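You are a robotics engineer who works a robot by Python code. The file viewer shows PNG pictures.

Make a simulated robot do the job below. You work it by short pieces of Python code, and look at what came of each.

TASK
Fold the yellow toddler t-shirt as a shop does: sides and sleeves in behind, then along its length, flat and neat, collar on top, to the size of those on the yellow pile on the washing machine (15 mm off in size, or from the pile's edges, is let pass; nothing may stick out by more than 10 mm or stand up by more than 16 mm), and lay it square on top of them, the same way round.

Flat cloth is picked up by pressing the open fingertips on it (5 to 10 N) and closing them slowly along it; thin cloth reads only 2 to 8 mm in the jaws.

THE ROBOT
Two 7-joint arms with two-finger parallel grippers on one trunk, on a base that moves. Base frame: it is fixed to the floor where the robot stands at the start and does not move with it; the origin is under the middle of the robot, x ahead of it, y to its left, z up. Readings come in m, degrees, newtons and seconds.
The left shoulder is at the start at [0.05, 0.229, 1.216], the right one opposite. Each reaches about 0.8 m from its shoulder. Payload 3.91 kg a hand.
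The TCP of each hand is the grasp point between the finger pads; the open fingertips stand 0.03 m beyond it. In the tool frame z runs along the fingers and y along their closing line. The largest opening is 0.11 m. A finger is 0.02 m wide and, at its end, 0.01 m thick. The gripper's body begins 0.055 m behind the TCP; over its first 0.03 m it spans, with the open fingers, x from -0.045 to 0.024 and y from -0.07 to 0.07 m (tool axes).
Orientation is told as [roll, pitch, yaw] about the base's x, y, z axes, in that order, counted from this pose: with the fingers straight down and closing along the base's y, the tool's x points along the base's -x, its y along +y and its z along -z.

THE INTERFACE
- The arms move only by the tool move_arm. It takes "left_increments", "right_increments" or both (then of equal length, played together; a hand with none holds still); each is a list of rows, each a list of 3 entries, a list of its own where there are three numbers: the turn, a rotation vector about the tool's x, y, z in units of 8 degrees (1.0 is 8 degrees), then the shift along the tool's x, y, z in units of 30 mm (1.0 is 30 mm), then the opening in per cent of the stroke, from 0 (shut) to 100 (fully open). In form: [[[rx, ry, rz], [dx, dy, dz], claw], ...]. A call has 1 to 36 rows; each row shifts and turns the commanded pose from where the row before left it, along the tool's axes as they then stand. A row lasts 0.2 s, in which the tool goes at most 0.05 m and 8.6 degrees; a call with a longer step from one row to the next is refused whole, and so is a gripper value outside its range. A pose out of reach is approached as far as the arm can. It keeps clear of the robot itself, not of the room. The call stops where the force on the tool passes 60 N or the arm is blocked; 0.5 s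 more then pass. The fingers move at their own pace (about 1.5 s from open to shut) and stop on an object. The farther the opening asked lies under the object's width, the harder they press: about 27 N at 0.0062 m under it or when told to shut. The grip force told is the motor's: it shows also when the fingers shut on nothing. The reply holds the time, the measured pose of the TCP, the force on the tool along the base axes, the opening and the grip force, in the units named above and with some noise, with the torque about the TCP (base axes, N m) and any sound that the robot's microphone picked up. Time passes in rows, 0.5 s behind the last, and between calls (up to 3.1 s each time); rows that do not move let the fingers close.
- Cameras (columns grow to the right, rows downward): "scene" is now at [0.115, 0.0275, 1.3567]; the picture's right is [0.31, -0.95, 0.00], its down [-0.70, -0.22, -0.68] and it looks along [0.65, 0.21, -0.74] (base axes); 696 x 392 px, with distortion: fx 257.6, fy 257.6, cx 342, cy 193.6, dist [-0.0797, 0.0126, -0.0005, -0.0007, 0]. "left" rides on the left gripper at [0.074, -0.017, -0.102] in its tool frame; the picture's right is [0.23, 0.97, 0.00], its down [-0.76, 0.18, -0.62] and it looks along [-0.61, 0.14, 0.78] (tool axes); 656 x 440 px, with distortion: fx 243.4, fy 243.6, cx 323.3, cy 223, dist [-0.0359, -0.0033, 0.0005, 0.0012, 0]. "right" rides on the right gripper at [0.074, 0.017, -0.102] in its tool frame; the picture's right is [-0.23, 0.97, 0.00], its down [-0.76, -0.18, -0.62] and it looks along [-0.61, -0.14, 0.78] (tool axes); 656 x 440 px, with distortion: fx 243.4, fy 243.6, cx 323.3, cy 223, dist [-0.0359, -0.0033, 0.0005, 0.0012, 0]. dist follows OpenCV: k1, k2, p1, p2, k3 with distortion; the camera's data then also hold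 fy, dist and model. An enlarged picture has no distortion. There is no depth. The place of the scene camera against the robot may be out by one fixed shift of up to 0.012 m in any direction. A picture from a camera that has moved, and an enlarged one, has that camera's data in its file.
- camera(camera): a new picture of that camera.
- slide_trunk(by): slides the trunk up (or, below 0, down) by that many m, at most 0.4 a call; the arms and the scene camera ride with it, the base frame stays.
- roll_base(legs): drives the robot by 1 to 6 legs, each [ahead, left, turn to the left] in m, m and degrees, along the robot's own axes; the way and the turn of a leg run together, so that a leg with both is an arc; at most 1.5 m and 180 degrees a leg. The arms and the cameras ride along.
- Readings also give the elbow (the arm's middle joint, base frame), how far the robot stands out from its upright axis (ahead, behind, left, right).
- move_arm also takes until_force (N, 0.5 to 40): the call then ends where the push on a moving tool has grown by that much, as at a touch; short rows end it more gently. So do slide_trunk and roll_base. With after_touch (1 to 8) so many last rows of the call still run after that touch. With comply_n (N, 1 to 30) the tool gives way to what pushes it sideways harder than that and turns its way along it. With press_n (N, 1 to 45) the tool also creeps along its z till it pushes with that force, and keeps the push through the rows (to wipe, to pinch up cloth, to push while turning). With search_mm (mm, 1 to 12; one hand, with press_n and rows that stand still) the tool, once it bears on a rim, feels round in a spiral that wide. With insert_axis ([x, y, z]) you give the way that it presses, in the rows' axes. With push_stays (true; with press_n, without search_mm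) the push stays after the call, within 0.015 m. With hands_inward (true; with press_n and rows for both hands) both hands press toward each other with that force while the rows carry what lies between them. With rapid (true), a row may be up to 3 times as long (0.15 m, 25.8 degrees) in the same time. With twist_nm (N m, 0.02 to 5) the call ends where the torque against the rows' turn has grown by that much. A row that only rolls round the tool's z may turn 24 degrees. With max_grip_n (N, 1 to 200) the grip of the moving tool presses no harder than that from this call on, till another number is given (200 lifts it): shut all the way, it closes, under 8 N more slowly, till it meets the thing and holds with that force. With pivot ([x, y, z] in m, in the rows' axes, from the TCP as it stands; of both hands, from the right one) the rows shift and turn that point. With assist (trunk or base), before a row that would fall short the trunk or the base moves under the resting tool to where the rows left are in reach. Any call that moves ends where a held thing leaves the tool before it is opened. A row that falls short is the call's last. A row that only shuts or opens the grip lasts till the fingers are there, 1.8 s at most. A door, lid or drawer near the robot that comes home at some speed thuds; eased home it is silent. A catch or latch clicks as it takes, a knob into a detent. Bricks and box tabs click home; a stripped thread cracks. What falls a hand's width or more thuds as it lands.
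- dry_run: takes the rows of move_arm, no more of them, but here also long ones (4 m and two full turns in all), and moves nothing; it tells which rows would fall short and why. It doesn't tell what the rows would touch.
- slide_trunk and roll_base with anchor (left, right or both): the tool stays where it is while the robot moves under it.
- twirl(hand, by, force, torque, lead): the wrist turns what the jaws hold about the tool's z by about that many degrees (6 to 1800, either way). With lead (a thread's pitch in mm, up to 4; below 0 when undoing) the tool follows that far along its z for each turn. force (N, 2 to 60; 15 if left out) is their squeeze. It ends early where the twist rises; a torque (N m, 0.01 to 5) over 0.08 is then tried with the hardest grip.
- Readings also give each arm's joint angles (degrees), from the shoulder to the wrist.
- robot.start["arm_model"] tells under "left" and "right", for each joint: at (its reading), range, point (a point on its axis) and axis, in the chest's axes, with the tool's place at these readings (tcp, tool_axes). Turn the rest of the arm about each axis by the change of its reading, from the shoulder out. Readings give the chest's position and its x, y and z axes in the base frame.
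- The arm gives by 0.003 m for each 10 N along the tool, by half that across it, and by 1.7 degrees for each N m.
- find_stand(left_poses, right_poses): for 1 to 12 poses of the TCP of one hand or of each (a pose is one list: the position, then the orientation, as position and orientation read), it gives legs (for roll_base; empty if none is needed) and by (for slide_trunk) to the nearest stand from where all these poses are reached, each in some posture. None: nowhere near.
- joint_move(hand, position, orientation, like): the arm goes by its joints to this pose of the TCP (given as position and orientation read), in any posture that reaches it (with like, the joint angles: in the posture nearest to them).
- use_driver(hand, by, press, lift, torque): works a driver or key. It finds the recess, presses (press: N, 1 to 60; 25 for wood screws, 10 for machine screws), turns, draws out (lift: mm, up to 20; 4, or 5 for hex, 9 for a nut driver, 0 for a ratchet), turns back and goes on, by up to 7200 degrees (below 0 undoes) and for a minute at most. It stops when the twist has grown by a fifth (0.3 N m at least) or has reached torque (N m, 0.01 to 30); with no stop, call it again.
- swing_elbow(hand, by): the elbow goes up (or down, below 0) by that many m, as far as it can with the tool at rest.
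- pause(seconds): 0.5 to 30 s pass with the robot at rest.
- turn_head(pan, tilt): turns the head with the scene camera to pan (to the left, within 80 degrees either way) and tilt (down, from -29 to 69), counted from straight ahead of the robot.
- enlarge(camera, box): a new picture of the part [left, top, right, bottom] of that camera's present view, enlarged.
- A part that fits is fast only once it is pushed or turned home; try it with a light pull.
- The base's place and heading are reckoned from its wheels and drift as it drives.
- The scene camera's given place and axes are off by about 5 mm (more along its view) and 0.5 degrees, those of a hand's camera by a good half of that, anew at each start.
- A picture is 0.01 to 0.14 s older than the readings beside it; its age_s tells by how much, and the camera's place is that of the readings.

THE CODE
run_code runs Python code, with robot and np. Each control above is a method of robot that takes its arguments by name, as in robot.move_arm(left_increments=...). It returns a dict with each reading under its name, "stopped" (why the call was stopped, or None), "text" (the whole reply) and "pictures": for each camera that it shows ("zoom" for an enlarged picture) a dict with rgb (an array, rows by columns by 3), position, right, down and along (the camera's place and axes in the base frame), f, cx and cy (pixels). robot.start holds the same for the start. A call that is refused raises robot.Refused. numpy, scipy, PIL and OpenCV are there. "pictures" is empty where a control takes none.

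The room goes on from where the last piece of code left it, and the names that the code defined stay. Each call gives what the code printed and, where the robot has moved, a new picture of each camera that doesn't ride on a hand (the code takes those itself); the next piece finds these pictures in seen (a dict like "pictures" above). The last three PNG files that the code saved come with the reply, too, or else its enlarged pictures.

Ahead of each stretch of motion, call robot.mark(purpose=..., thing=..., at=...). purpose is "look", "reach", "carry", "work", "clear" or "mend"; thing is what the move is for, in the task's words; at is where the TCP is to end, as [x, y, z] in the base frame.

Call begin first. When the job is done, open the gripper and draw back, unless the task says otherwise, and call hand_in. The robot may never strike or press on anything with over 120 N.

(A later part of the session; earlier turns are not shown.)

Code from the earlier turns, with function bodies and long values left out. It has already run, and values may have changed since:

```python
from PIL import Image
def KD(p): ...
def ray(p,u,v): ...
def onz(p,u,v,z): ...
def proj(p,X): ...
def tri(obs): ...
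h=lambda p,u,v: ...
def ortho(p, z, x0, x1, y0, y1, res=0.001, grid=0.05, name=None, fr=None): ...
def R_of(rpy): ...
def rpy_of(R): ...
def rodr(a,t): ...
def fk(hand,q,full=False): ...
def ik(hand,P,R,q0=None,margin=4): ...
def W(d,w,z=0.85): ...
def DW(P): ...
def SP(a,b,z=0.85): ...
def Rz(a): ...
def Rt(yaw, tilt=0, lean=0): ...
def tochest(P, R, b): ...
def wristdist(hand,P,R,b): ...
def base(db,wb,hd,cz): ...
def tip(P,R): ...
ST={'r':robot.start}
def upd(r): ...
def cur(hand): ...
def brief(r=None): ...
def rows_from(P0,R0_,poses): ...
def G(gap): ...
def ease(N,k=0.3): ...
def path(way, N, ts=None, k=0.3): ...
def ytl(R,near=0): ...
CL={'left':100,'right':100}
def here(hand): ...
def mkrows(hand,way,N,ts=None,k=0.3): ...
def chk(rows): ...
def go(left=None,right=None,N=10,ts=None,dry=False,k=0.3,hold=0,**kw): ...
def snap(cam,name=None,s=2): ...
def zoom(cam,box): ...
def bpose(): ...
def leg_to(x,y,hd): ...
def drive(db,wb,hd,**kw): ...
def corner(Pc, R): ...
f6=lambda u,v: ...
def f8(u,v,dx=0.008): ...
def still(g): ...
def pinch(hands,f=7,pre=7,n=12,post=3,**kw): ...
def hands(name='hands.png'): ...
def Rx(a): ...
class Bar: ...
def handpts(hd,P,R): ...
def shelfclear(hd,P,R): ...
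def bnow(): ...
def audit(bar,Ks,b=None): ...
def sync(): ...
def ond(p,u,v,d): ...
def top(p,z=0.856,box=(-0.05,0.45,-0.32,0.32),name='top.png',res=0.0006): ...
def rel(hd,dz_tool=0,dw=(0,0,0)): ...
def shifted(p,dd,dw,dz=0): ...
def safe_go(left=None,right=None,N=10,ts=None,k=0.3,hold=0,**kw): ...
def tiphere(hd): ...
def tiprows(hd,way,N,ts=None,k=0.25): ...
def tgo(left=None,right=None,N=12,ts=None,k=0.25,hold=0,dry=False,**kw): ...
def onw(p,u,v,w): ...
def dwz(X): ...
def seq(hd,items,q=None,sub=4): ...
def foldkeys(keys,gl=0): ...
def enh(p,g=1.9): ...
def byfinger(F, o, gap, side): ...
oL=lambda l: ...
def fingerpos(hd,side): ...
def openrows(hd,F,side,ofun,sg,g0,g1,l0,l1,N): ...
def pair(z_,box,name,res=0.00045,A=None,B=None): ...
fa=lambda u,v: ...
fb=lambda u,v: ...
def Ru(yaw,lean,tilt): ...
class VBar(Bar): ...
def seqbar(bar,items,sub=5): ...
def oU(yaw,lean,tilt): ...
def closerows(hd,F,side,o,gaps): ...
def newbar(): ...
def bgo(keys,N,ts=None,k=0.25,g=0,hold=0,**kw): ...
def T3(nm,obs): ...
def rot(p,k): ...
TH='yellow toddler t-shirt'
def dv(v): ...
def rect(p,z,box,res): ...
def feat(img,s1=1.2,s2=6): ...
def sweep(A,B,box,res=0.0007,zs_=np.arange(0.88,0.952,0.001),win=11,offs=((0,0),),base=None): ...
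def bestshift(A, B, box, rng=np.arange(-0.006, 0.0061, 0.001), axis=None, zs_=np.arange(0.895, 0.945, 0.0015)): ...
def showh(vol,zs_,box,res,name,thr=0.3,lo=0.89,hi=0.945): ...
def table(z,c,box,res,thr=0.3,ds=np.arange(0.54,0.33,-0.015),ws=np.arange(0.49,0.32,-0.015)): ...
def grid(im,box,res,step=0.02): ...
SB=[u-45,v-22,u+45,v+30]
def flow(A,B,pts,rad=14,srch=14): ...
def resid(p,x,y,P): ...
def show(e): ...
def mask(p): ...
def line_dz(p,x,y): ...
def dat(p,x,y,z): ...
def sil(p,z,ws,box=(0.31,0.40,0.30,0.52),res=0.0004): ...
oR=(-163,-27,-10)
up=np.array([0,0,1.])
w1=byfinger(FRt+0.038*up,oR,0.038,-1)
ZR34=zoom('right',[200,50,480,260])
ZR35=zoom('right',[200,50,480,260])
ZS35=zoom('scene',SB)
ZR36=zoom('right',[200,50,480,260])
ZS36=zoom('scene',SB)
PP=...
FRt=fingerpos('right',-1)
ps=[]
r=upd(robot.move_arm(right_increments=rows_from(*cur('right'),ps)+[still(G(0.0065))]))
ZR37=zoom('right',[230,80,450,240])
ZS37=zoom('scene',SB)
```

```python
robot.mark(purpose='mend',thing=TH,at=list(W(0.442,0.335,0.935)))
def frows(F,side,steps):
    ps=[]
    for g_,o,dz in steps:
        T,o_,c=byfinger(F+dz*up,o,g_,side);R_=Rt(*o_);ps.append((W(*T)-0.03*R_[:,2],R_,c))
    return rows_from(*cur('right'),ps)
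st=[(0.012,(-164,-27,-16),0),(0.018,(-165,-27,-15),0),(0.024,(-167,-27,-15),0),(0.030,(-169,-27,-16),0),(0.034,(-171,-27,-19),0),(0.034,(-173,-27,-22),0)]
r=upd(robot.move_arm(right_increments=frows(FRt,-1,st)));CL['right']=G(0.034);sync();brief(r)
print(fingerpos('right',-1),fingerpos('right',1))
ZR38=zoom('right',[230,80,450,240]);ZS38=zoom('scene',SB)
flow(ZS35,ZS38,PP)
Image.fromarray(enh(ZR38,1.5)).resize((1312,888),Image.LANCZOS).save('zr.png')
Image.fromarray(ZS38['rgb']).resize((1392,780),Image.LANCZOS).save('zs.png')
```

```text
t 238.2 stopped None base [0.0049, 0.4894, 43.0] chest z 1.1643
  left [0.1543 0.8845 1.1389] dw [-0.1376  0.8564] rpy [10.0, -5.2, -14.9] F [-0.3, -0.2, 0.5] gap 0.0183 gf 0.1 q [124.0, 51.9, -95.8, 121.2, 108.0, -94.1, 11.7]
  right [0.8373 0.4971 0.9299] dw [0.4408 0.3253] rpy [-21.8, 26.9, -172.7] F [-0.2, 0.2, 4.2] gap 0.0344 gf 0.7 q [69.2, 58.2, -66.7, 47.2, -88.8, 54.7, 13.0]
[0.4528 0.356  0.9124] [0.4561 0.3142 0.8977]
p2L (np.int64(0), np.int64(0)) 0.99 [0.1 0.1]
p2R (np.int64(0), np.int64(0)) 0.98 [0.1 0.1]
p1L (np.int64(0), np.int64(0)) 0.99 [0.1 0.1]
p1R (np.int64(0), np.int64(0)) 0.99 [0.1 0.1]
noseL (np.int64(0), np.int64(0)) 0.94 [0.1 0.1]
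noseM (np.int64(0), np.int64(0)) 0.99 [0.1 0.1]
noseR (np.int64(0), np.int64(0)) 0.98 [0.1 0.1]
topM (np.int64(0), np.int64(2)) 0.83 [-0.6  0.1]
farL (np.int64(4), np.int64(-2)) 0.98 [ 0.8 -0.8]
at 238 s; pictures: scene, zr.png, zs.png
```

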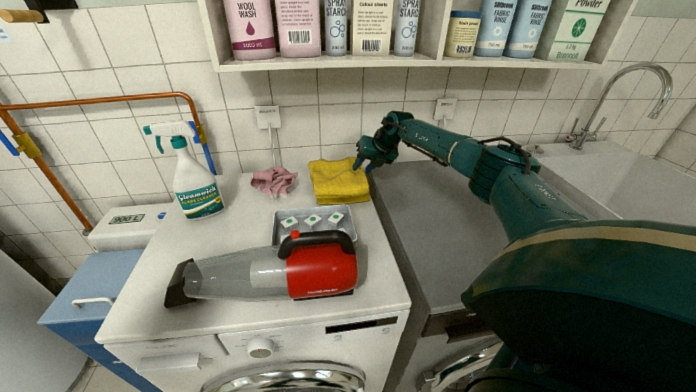

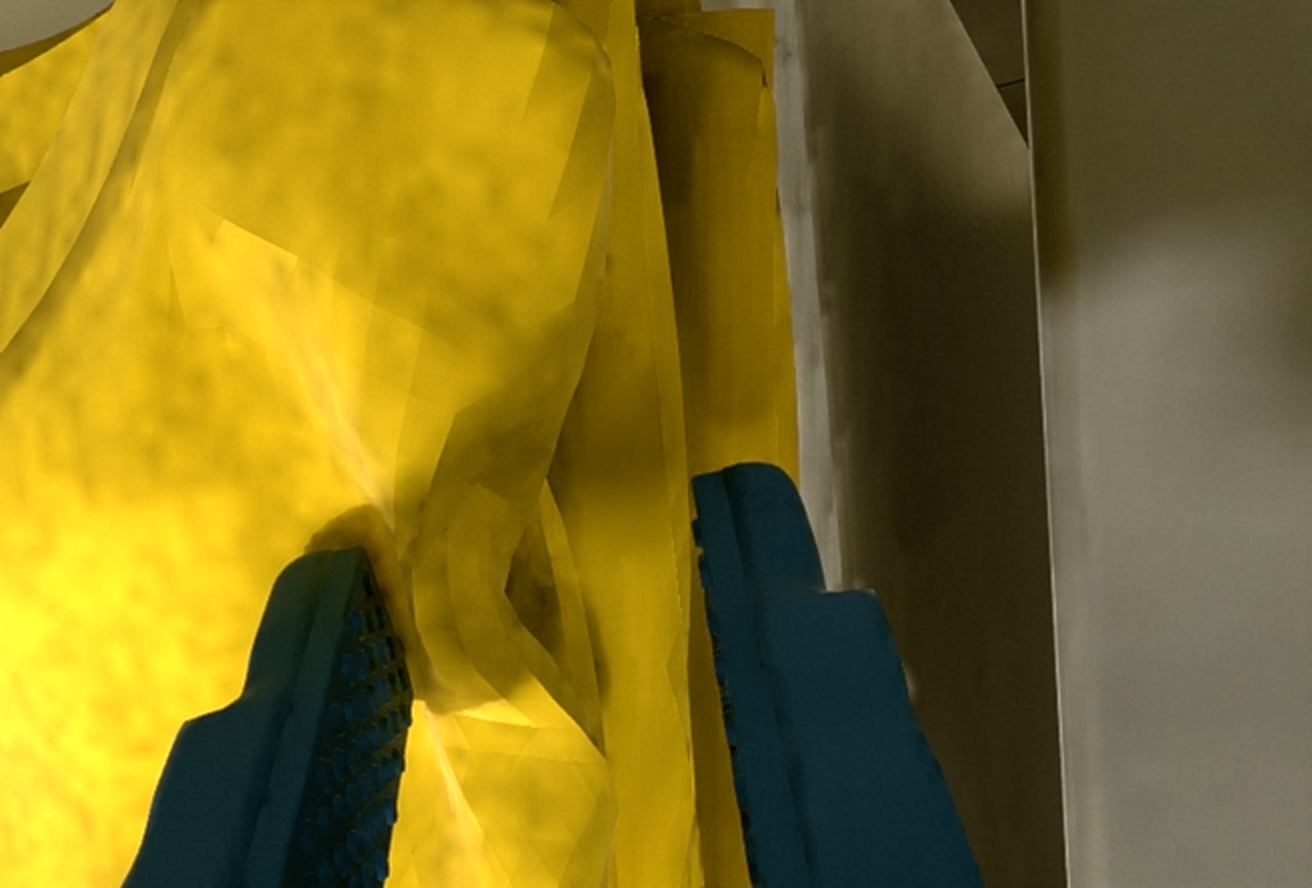

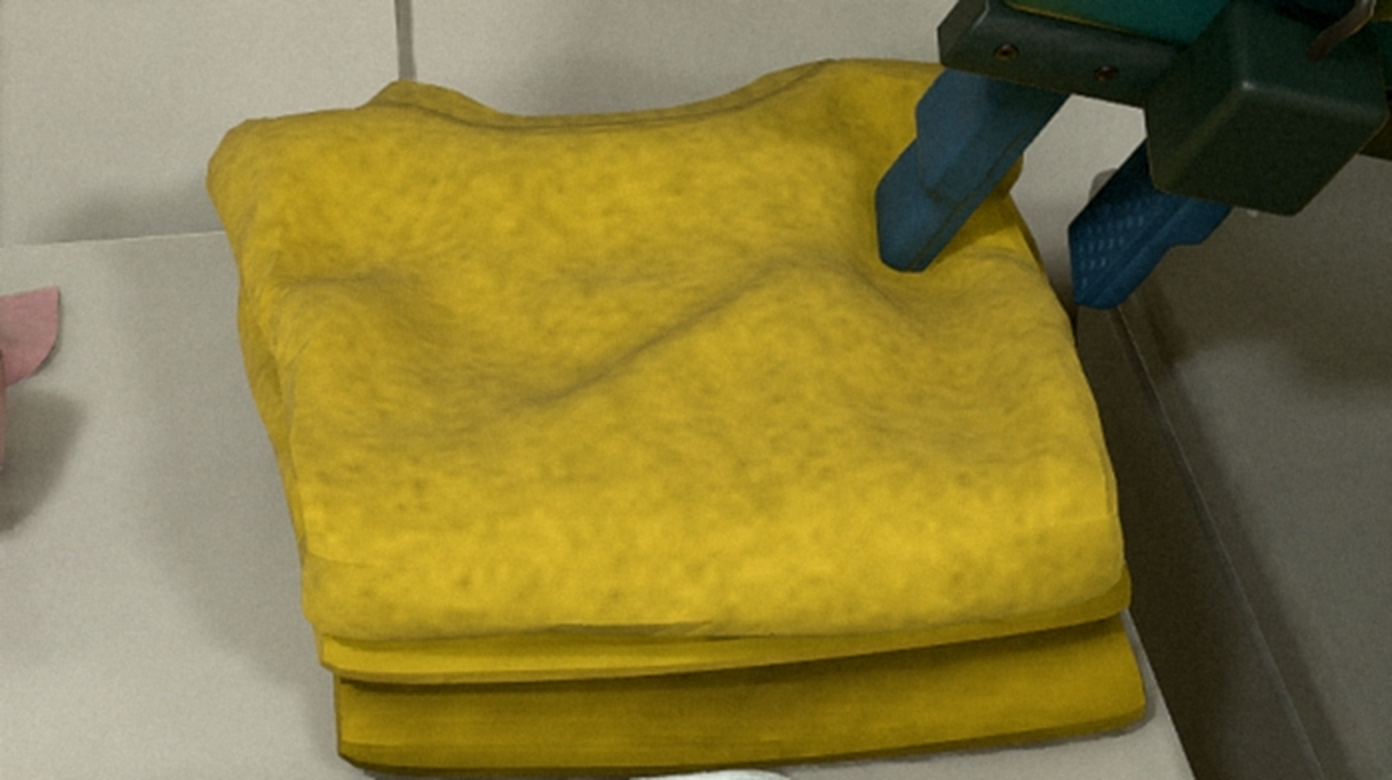

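```python
r=upd(robot.move_arm(right_increments=frows(FRt,-1,[(0.032,(-170,-27,-16),0),(0.028,(-169,-27,-15),0),(0.024,(-169,-27,-16),0)])+[still(G(0.024))]*2));CL['right']=G(0.024);sync()
def st_(r): print('F',r['right_wrist_force'],[ (k,v) for k,v in r.items() if k.startswith('right') and 'torque' in k],'gap',r['right_finger_gap'],'gf',r['right_gripper_force'],fingerpos('right',-1),fingerpos('right',1))
st_(r);F0=r['right_wrist_force'][2]
for ln in (-19,-22):
    r=upd(robot.move_arm(right_increments=frows(FRt,-1,[(0.024,(-167+ln*0.18,-27,ln),0)])+[still(G(0.024))]*2));sync();st_(r)
    if r['right_wrist_force'][2]>F0+1.2: break
ZR39=zoom('right',[230,80,450,240]);ZS39=zoom('scene',SB)
flow(ZS35,ZS39,{k:PP[k] for k in('p2L','p2R','p1R')})
Image.fromarray(enh(ZR39,1.5)).resize((1312,888),Image.LANCZOS).save('zr.png')
```

```text
F [0.1, -0.7, 5.3] [('right_wrist_torque', [0.07, 0.15, 0.04])] gap 0.0241 gf 0.0 [0.4524 0.3551 0.9108] [0.4555 0.3222 0.9025]
F [-0.3, -1.3, 4.7] [('right_wrist_torque', [0.06, 0.15, 0.07])] gap 0.0241 gf 0.1 [0.4528 0.355  0.9115] [0.4559 0.3226 0.9015]
F [-1.2, -0.8, 6.5] [('right_wrist_torque', [0.01, 0.19, 0.05])] gap 0.0239 gf 0.0 [0.4528 0.3549 0.9126] [0.4563 0.3232 0.9013]
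p2L (np.int64(2), np.int64(2)) 0.91 [-0.5 -0.2]
p2R (np.int64(0), np.int64(0)) 0.98 [0.2 0. ]
p1R (np.int64(0), np.int64(0)) 0.99 [0.2 0. ]
at 241 s; pictures: scene, zr.png
```

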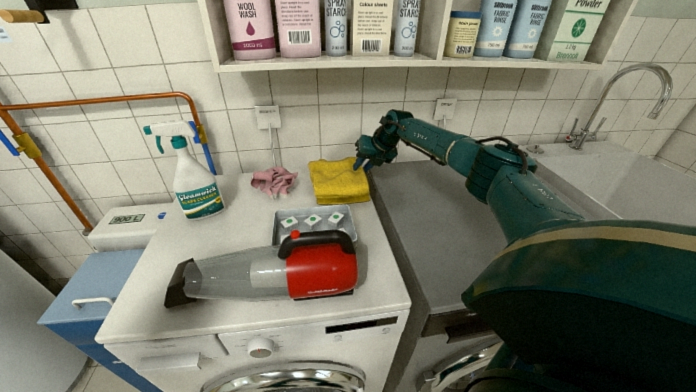

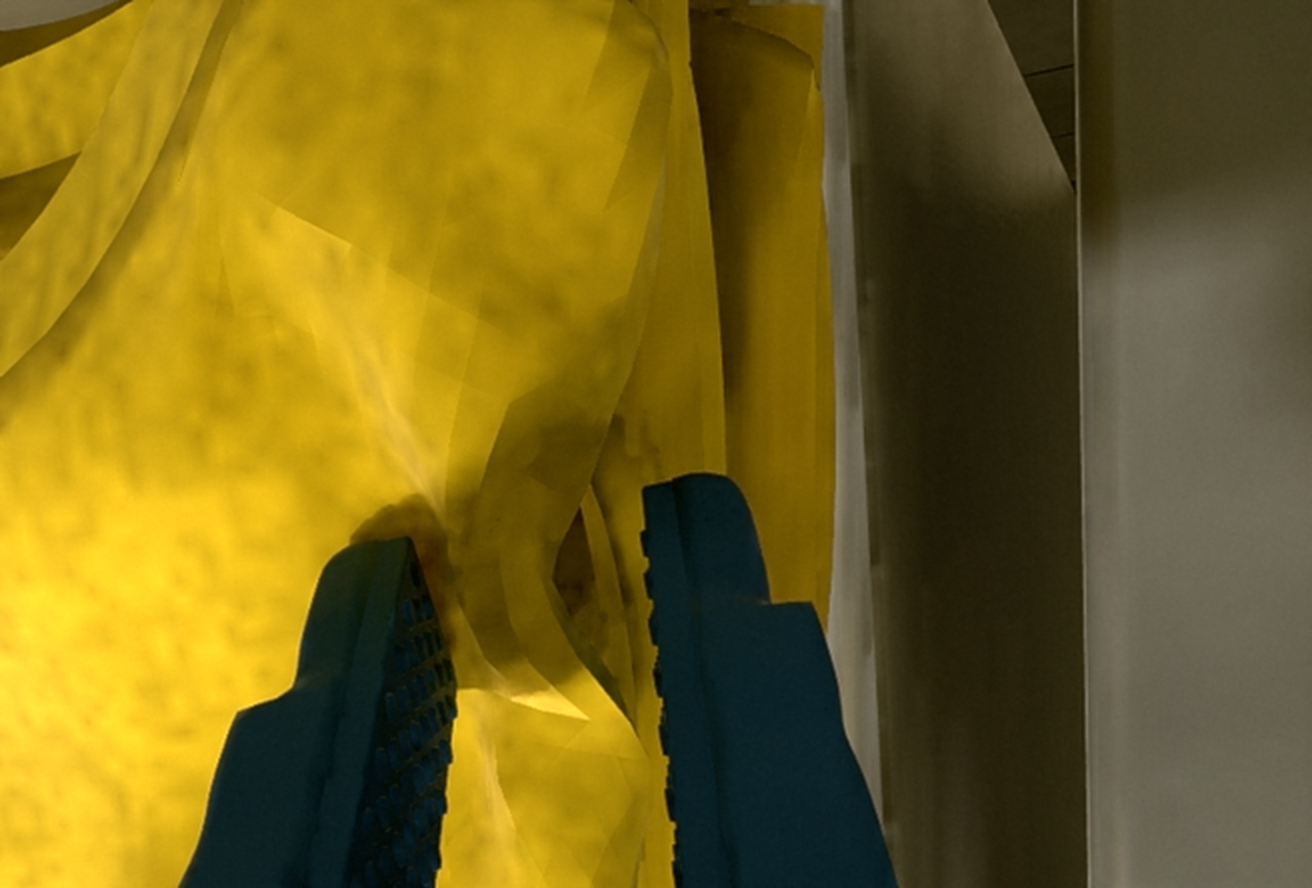

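```python
robot.mark(purpose='work',thing=TH,at=list(W(0.455,0.335,0.94)))
st=[(0.020,(-171,-27,-22),0.0005),(0.016,(-171.5,-27,-24.5),0.0005),(0.012,(-172,-27,-27),0.0005),(0.008,(-172,-27,-27),0.0005)]
r=upd(robot.move_arm(right_increments=frows(FRt,-1,st)+[still(G(0.008))]*2));CL['right']=G(0.008);sync();st_(r)
ZR40=zoom('right',[230,80,450,240]);ZS40=zoom('scene',SB)
flow(ZS35,ZS40,{k:PP[k] for k in('p2L','p2R','p1L','p1R','noseR')})
Image.fromarray(enh(ZR40,1.5)).resize((1312,888),Image.LANCZOS).save('zr.png')
```

```text
F [0.1, -1.4, 4.2] [('right_wrist_torque', [-0.01, 0.06, 0.03])] gap 0.0125 gf 0.0 [0.453  0.3572 0.9136] [0.456  0.3369 0.9044]
p2L (np.int64(2), np.int64(0)) 0.95 [ 0.1 -0.2]
p2R (np.int64(0), np.int64(0)) 0.95 [0.2 0.1]
p1L (np.int64(2), np.int64(0)) 0.99 [ 0.1 -0.2]
p1R (np.int64(0), np.int64(0)) 0.96 [0.2 0.1]
noseR (np.int64(6), np.int64(-4)) 0.9 [ 1.3 -1.3]
at 243 s; pictures: scene, zr.png
```

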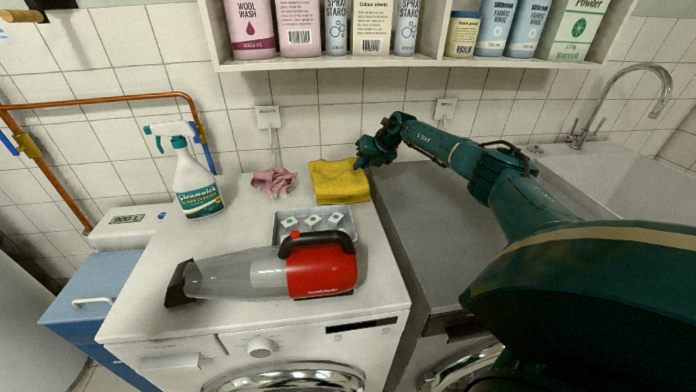

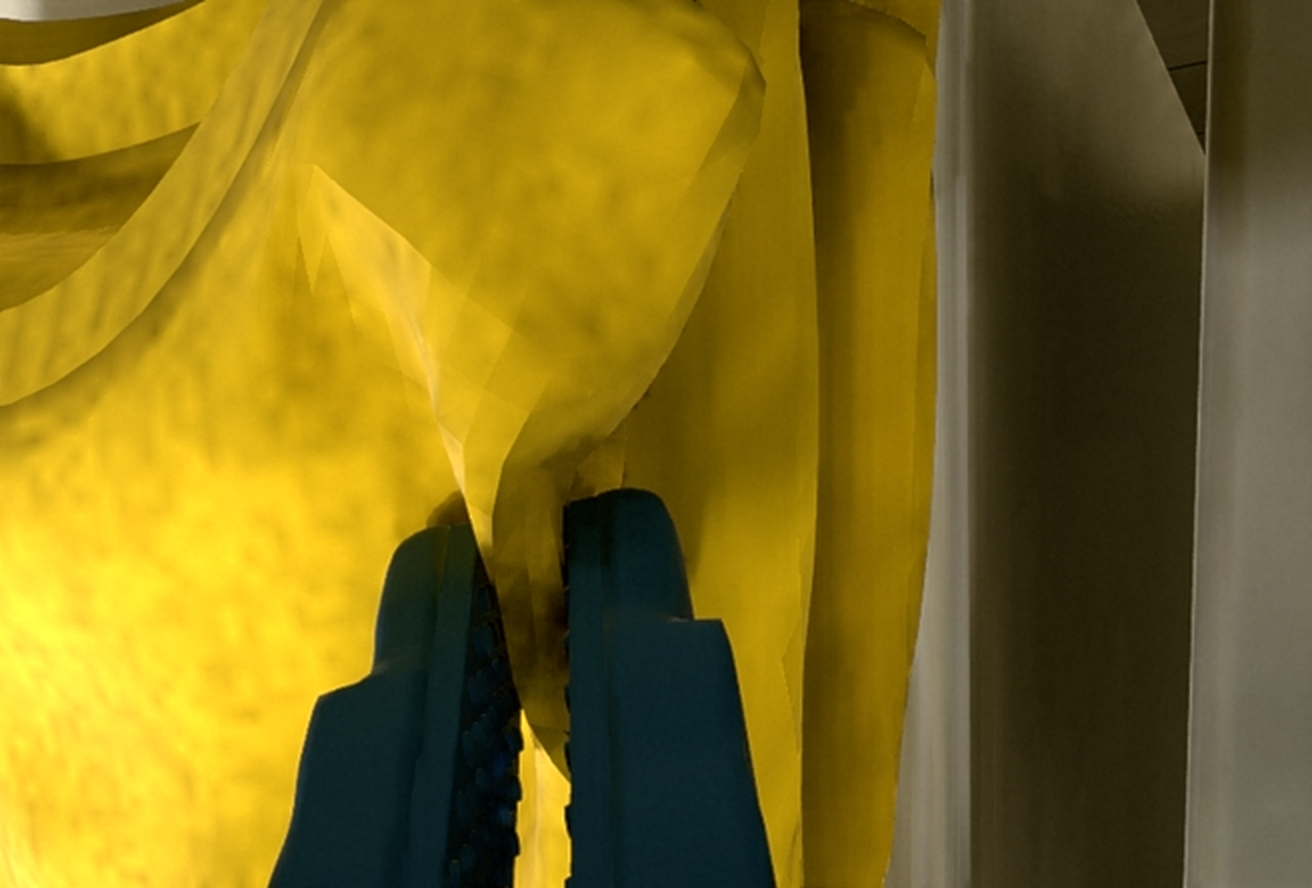

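```python
r=upd(robot.move_arm(right_increments=[still(0)],max_grip_n=8));CL['right']=0;st_(r)
t,o,_=tiphere('right');oH=tuple(o)
r=tgo(right=[(t+np.array([0.002,-0.004,0.009]),oH,0)],N=3,hold=1);st_(r)
ZR41=zoom('right',[230,80,450,240]);ZS41=zoom('scene',SB)
flow(ZS35,ZS41,PP)
Image.fromarray(enh(ZR41,1.5)).resize((1312,888),Image.LANCZOS).save('zr.png')
Image.fromarray(ZS41['rgb']).resize((1392,780),Image.LANCZOS).save('zs.png')
```

```text
F [0.4, 0.2, 5.2] [('right_wrist_torque', [0.03, 0.11, 0.04])] gap 0.006 gf 15.2 [0.4529 0.3554 0.9133] [0.455  0.341  0.9068]
t 244.4 stopped None base [0.0049, 0.4894, 43.0] chest z 1.1642
  left [0.1547 0.8844 1.139 ] dw [-0.1372  0.8562] rpy [10.0, -5.2, -14.9] F [-0.1, -0.2, 0.2] gap 0.0183 gf 0.1 q [124.0, 51.8, -95.8, 121.2, 108.0, -94.1, 11.7]
  right [0.8381 0.5028 0.9407] dw [0.4428 0.3307] rpy [-27.1, 27.0, -171.9] F [0.6, 0.0, 1.3] gap 0.0063 gf 9.5 q [68.7, 57.6, -63.1, 44.3, -82.9, 56.0, 5.6]
F [0.6, 0.0, 1.3] [('right_wrist_torque', [-0.06, 0.16, 0.05])] gap 0.0063 gf 9.5 [0.455  0.3506 0.9202] [0.4571 0.3359 0.9136]
p2L (np.int64(0), np.int64(-2)) 0.92 [ 0.6 -0.2]
p2R (np.int64(0), np.int64(-2)) 0.95 [ 0.6 -0.2]
p1L (np.int64(2), np.int64(0)) 0.99 [-0.1 -0.6]
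p1R (np.int64(0), np.int64(-2)) 0.97 [ 0.6 -0.2]
noseL (np.int64(12), np.int64(-2)) 0.78 [ 0.3 -2.4]
noseM (np.int64(28), np.int64(-12)) 0.94 [ 2.9 -5.9]
noseR (np.int64(24), np.int64(-20)) 0.87 [ 5.7 -6. ]
topM (np.int64(20), np.int64(-2)) 0.86 [ 0.  -3.8]
farL (np.int64(8), np.int64(-4)) 0.97 [ 1.2 -2. ]
at 244 s; pictures: scene, zr.png, zs.png
```

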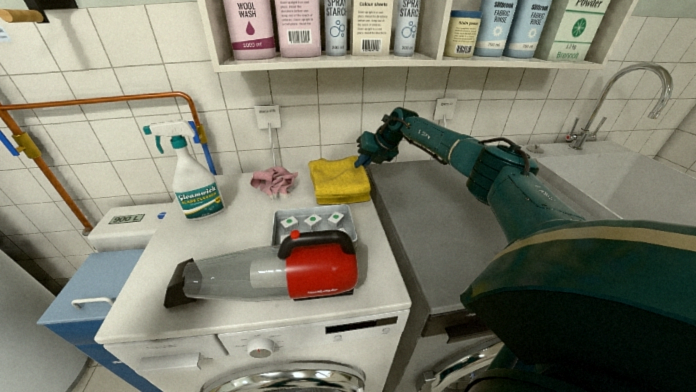

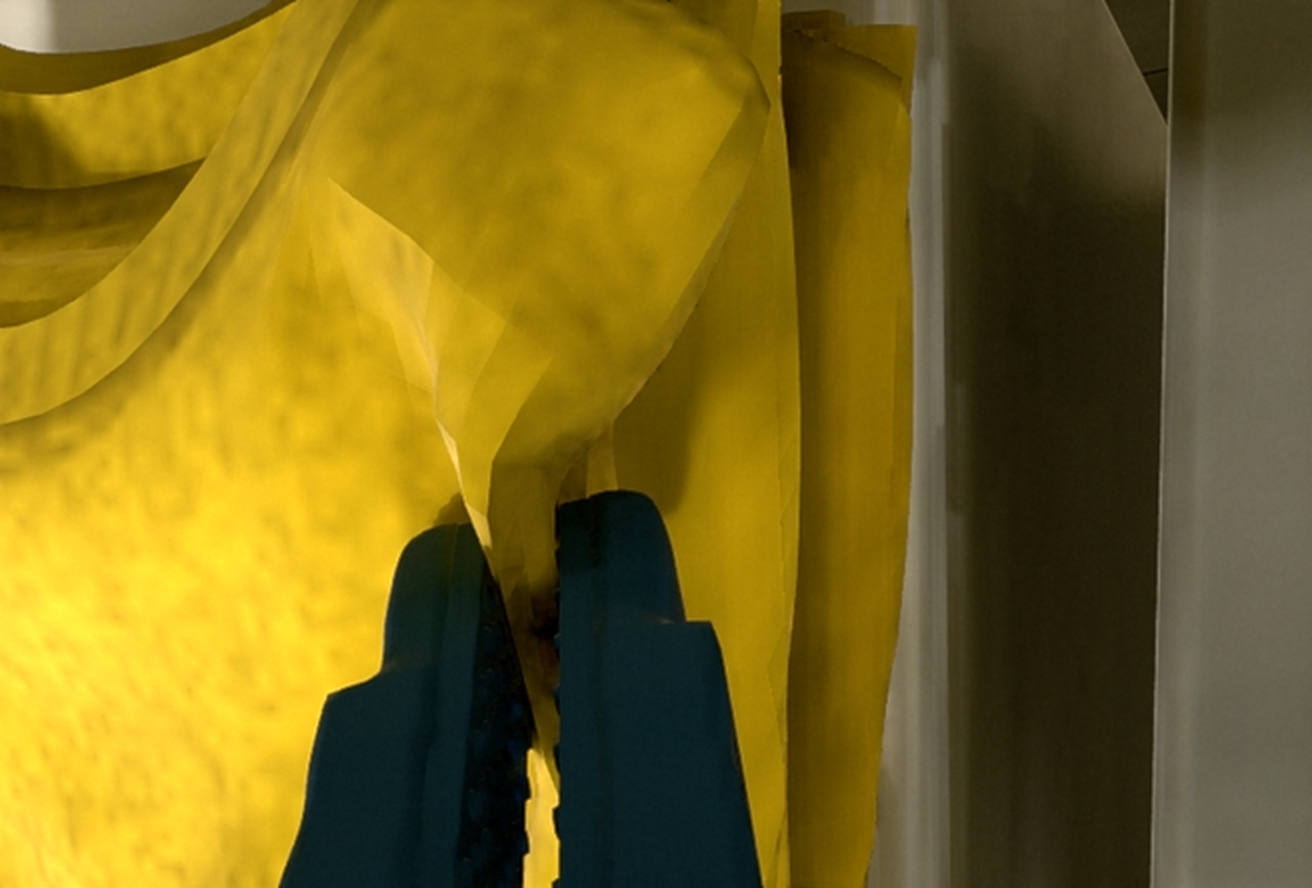

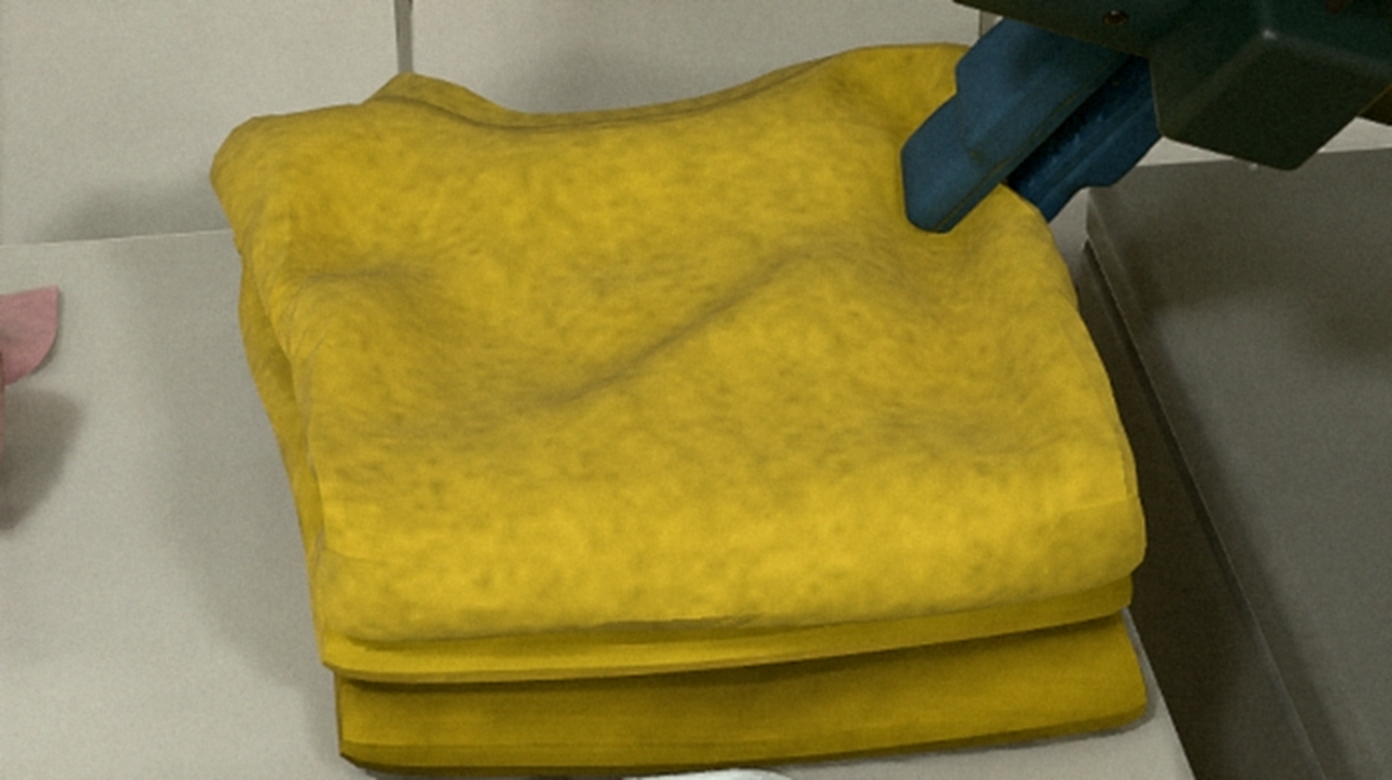

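```python
robot.mark(purpose='carry',thing=TH,at=list(W(0.454,0.333,0.94)))
t,o,_=tiphere('right')
r=tgo(right=[(t+np.array([0.011,0.002,0.0]),oH,0)],N=5,hold=1);st_(r)
ZR42=zoom('right',[130,20,470,270]);ZS42=zoom('scene',SB)
flow(ZS35,ZS42,PP,srch=26)
Image.fromarray(enh(ZR42,1.5)).resize((1312,888),Image.LANCZOS).save('zr.png')
Image.fromarray(ZS42['rgb']).resize((1392,780),Image.LANCZOS).save('zs.png')
```

```text
t 245.7 stopped None base [0.0049, 0.4894, 43.0] chest z 1.1642
  left [0.1547 0.8844 1.1389] dw [-0.1372  0.8562] rpy [10.0, -5.2, -14.9] F [-0.1, -0.2, 0.3] gap 0.0183 gf 0.1 q [124.0, 51.8, -95.8, 121.2, 108.0, -94.1, 11.7]
  right [0.8483 0.5076 0.9405] dw [0.4539 0.333 ] rpy [-27.1, 27.5, -171.8] F [0.3, -0.7, 1.3] gap 0.0063 gf 9.3 q [70.4, 54.3, -62.8, 38.2, -82.9, 56.6, 2.2]
F [0.3, -0.7, 1.3] [('right_wrist_torque', [-0.02, 0.13, 0.07])] gap 0.0063 gf 9.3 [0.4662 0.353  0.9201] [0.4684 0.3383 0.9135]
p2L (np.int64(2), np.int64(0)) 0.78 [-0.2 -0.5]
p2R (np.int64(0), np.int64(-2)) 0.89 [ 0.5 -0.1]
p1L (np.int64(2), np.int64(0)) 0.99 [-0.2 -0.5]
p1R (np.int64(0), np.int64(-2)) 0.96 [ 0.5 -0.1]
noseL (np.int64(20), np.int64(46)) 0.8 [-14.9  -2.9]
noseM (np.int64(44), np.int64(-40)) 0.93 [ 11.3 -10.2]
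noseR (np.int64(10), np.int64(20)) 0.88 [-6.7 -0.4]
topM (np.int64(52), np.int64(-24)) 0.77 [  6.3 -10.6]
farL (np.int64(-4), np.int64(0)) 0.98 [-0.3  0.8]
at 246 s; pictures: scene, zr.png, zs.png
```

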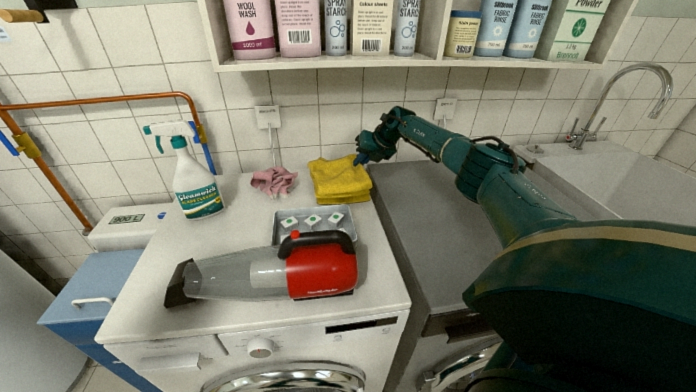

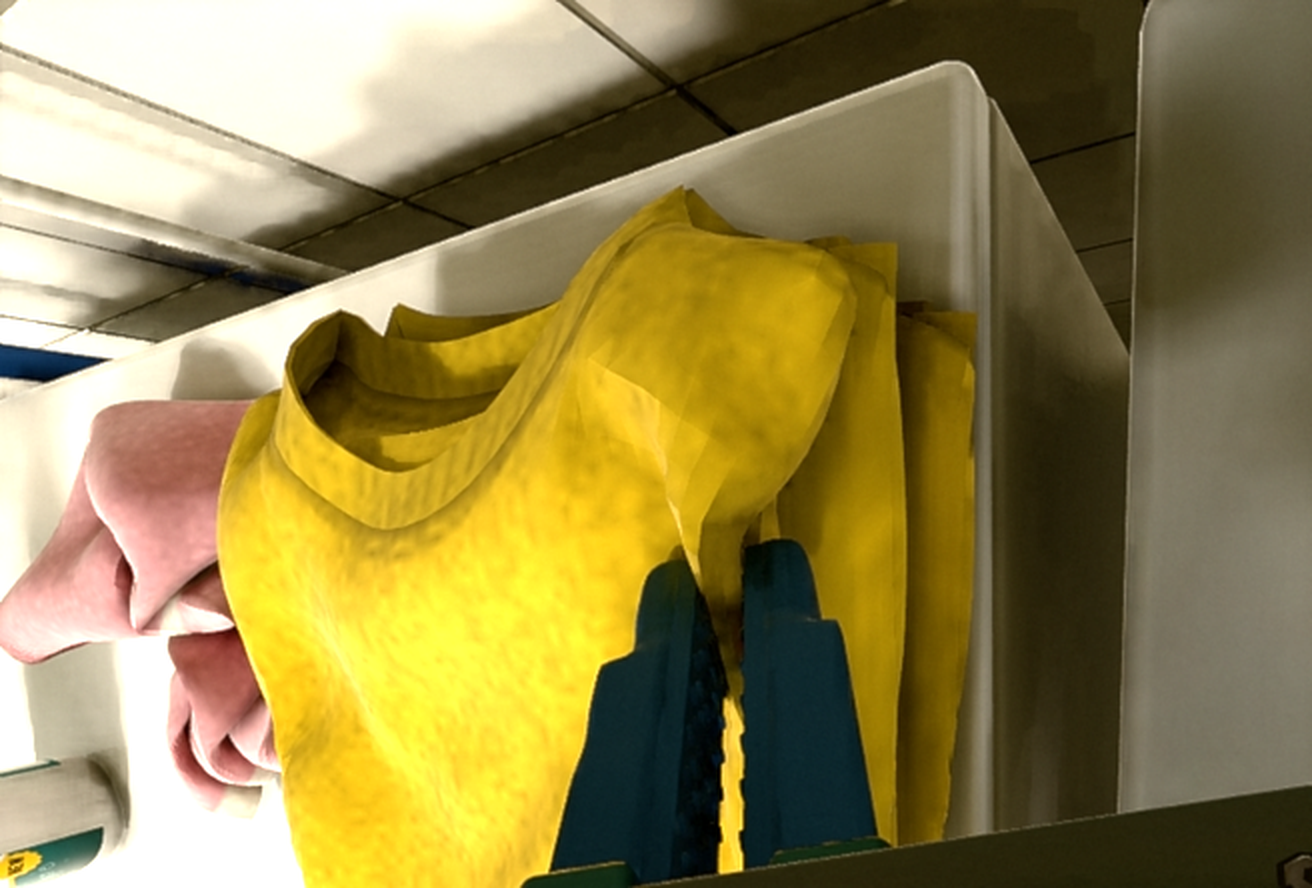

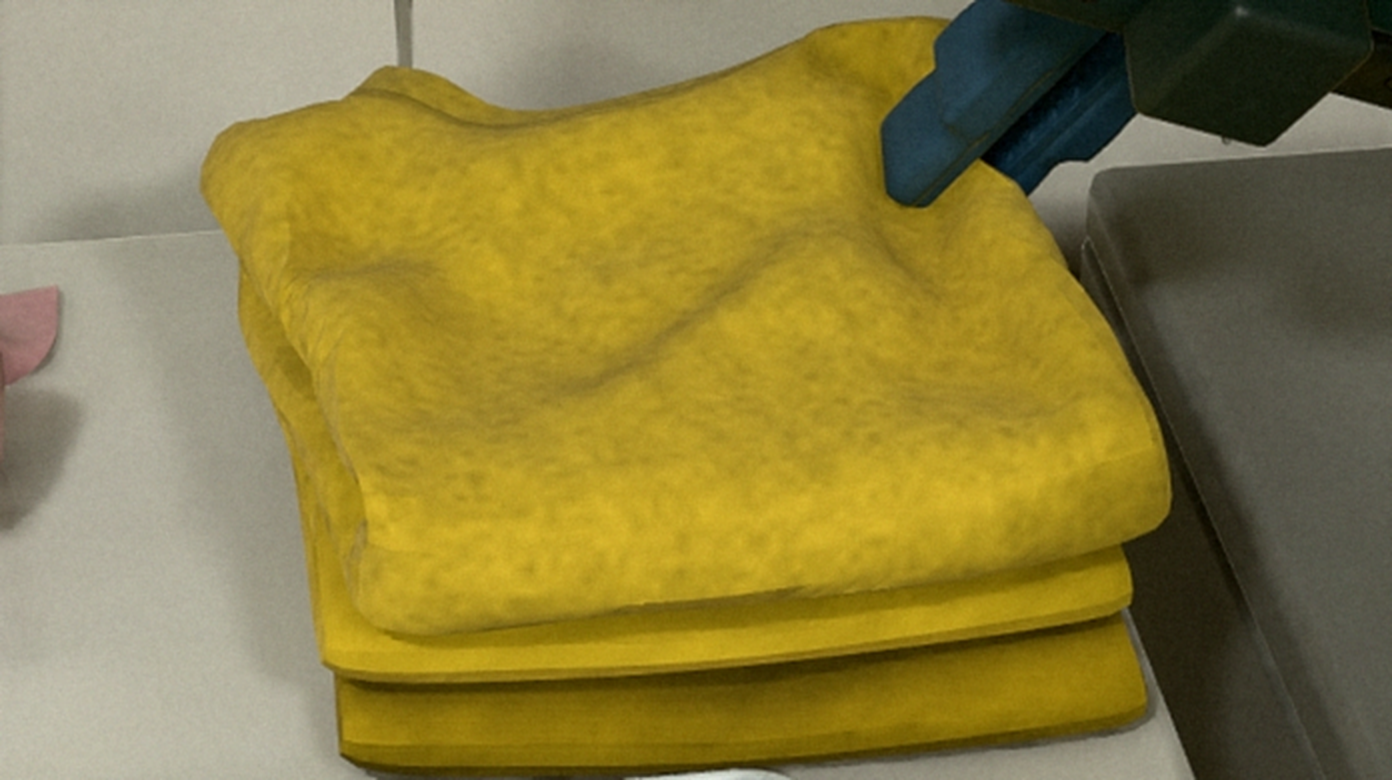

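```python
Fi=fingerpos('right',-1)
st=[(0.0,oH,-0.003),(0.0,oH,-0.006),(0.012,oH,-0.006),(0.018,(oH[0],oH[1],-24),-0.006),(0.024,(oH[0],oH[1],-21),-0.005)]
rows=frows(Fi,-1,[(max(g_,0.0063),o,dz) for g_,o,dz in st]);rows[0][2]=0;rows[1][2]=0
r=upd(robot.move_arm(right_increments=rows+[still(G(0.024))]));CL['right']=G(0.024);sync();st_(r)
oL=(-167,-38,14);FLt=np.array([0.452,0.470,0.9125])
robot.mark(purpose='reach',thing=TH,at=list(W(0.435,0.495,0.96)))
t,o,_=tiphere('right')
r=tgo(right=[(t+np.array([-0.004,-0.006,0.03]),(-170,-28,-19),G(0.026)),((0.45,0.41,0.962),(-167,-34,0),G(0.034)),byfinger(FLt+0.036*up,oL,0.04,1)],N=14)
print(fingerpos('right',1),fingerpos('right',-1))
ZR43=zoom('right',[190,30,530,280]);ZS43=zoom('scene',SB)
Image.fromarray(enh(ZR43,1.4)).resize((1312,888),Image.LANCZOS).save('zr.png')
Image.fromarray(ZS43['rgb']).resize((1392,780),Image.LANCZOS).save('zs.png')
```

```text
F [0.4, 0.0, 1.4] [('right_wrist_torque', [0.0, 0.12, 0.04])] gap 0.0245 gf 0.2 [0.4668 0.353  0.9154] [0.4696 0.3204 0.9044]
t 250.4 stopped None base [0.0049, 0.4894, 43.0] chest z 1.1642
  left [0.1547 0.8843 1.1389] dw [-0.1372  0.8561] rpy [10.0, -5.2, -14.9] F [0.0, -0.1, 0.4] gap 0.0183 gf 0.0 q [124.0, 51.8, -95.8, 121.2, 108.0, -94.1, 11.7]
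  right [0.7942 0.6674 0.9665] dw [0.4371 0.5009] rpy [13.7, 38.0, -166.9] F [0.9, -0.5, 1.1] gap 0.0389 gf 0.1 q [82.8, 29.7, -84.7, 44.8, -133.7, 72.4, 56.6]
[0.4515 0.4701 0.9481] [0.4586 0.5176 0.939 ]
at 250 s; pictures: scene, zr.png, zs.png
```

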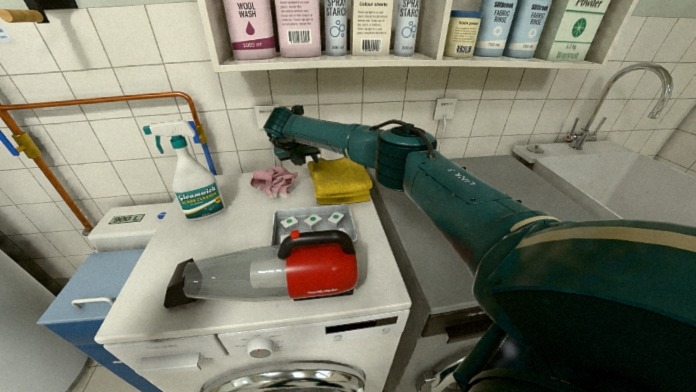

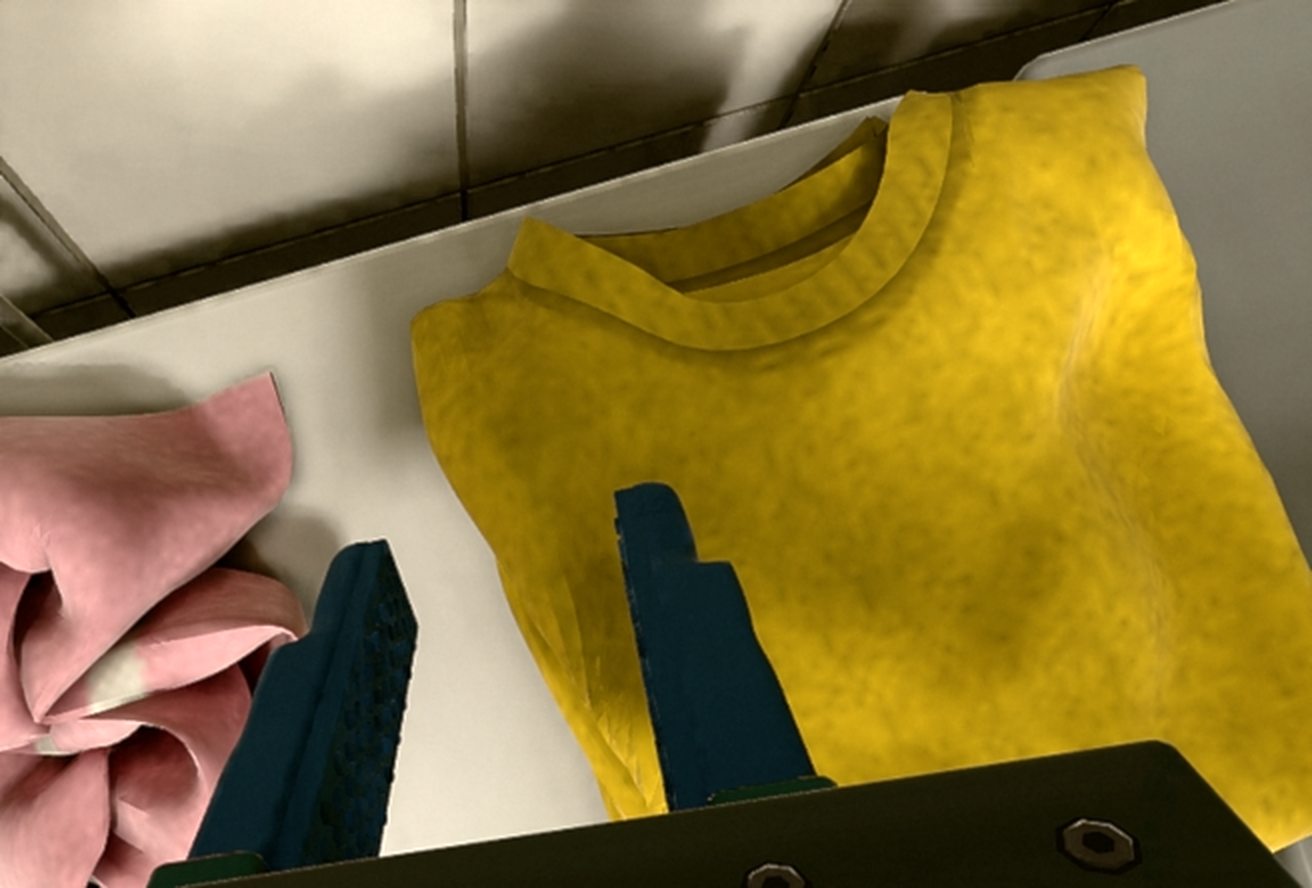

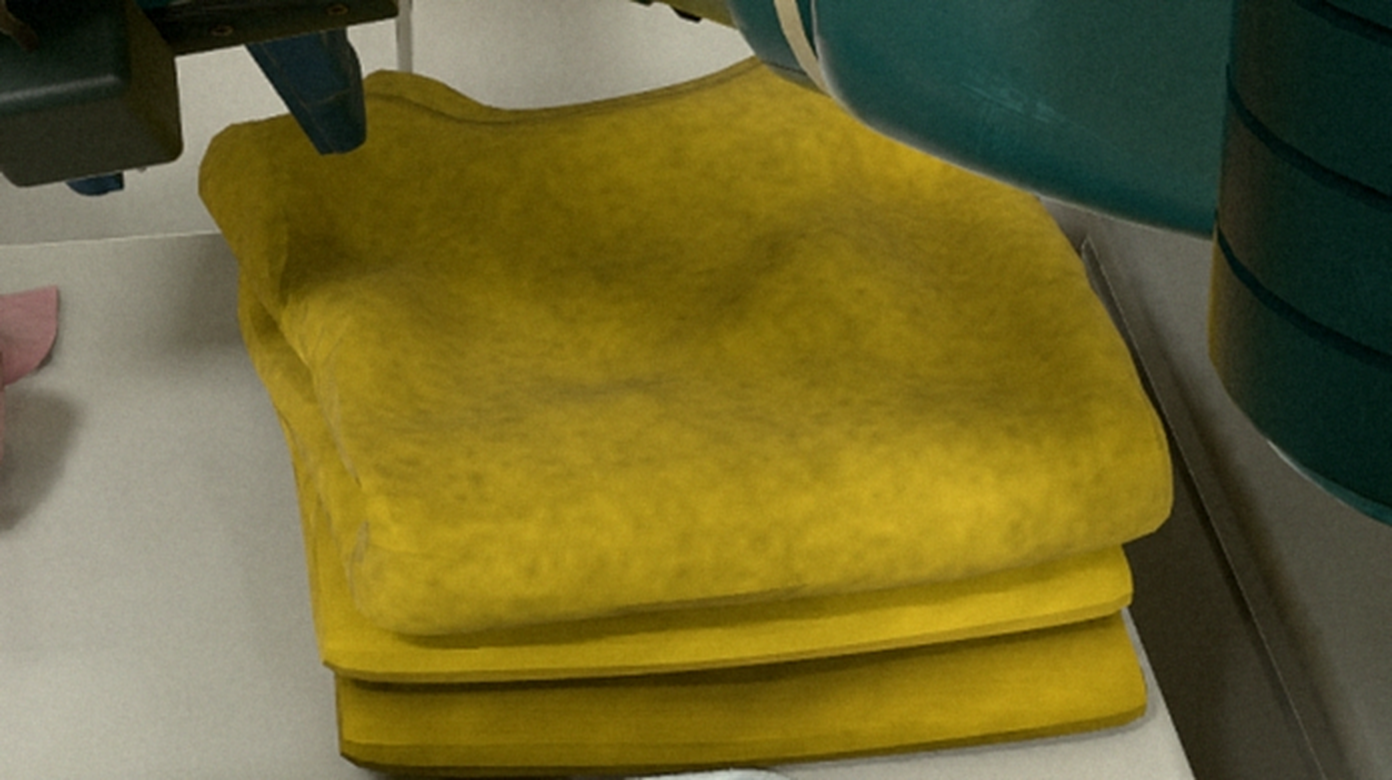

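```python
e=np.array(ST['r']['right_elbow']);print('elbow',DW(e),e[2])
oL1=(-158,-38,20)
if e[2]>1.06:
    r=tgo(right=[byfinger(FLt+0.016*up,oL1,0.036,1)],N=4)
    e=np.array(ST['r']['right_elbow']);print('elbow',DW(e),e[2])
    r=tgo(right=[byfinger(FLt-0.006*up,oL1,0.036,1)],N=6,k=0.05,until_force=3);st_(r)
    e=np.array(ST['r']['right_elbow']);print('elbow',DW(e),e[2])
    ZR44=zoom('right',[230,80,450,240]);ZS44=zoom('scene',SB)
    Image.fromarray(enh(ZR44,1.5)).resize((1312,888),Image.LANCZOS).save('zr.png')
    Image.fromarray(ZS44['rgb']).resize((1392,780),Image.LANCZOS).save('zs.png')
```

```text
elbow [0.097  0.3491] 1.131
t 251.5 stopped None base [0.0049, 0.4894, 43.0] chest z 1.1642
  left [0.1547 0.8844 1.1389] dw [-0.1372  0.8562] rpy [10.0, -5.2, -14.9] F [-0.1, 0.0, 0.4] gap 0.0183 gf 0.0 q [124.0, 51.9, -95.8, 121.2, 108.0, -94.1, 11.7]
  right [0.7915 0.6662 0.9447] dw [0.4342 0.5004] rpy [20.2, 38.1, -158.0] F [0.9, 0.2, 1.1] gap 0.0358 gf 0.0 q [80.9, 30.3, -87.2, 46.8, -136.2, 70.5, 54.4]
elbow [0.0961 0.3452] 1.1209
t 253.4 stopped stopped in row 6 (right hand): the force on the tool changed by as much as was asked; the commanded pose now lies on the row's line, as far along as the tool got base [0.0049, 0.4894, 43.0] chest z 1.1642
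  left [0.1544 0.8843 1.1388] dw [-0.1375  0.8562] rpy [10.0, -5.2, -14.9] F [-0.1, -0.1, 0.5] gap 0.0183 gf 0.0 q [124.0, 51.9, -95.8, 121.2, 108.0, -94.1, 11.7]
  right [0.7926 0.6658 0.9274] dw [0.4352 0.4997] rpy [20.3, 38.0, -157.9] F [1.3, 0.3, 3.1] gap 0.0358 gf 0.2 q [79.4, 29.3, -87.5, 44.8, -136.6, 68.6, 54.8]
F [1.3, 0.3, 3.1] [('right_wrist_torque', [-0.04, 0.21, -0.03])] gap 0.0358 gf 0.2 [0.4553 0.5142 0.899 ] [0.4525 0.4702 0.9115]
elbow [0.0941 0.3497] 1.113
at 254 s; pictures: scene, zr.png, zs.png
```

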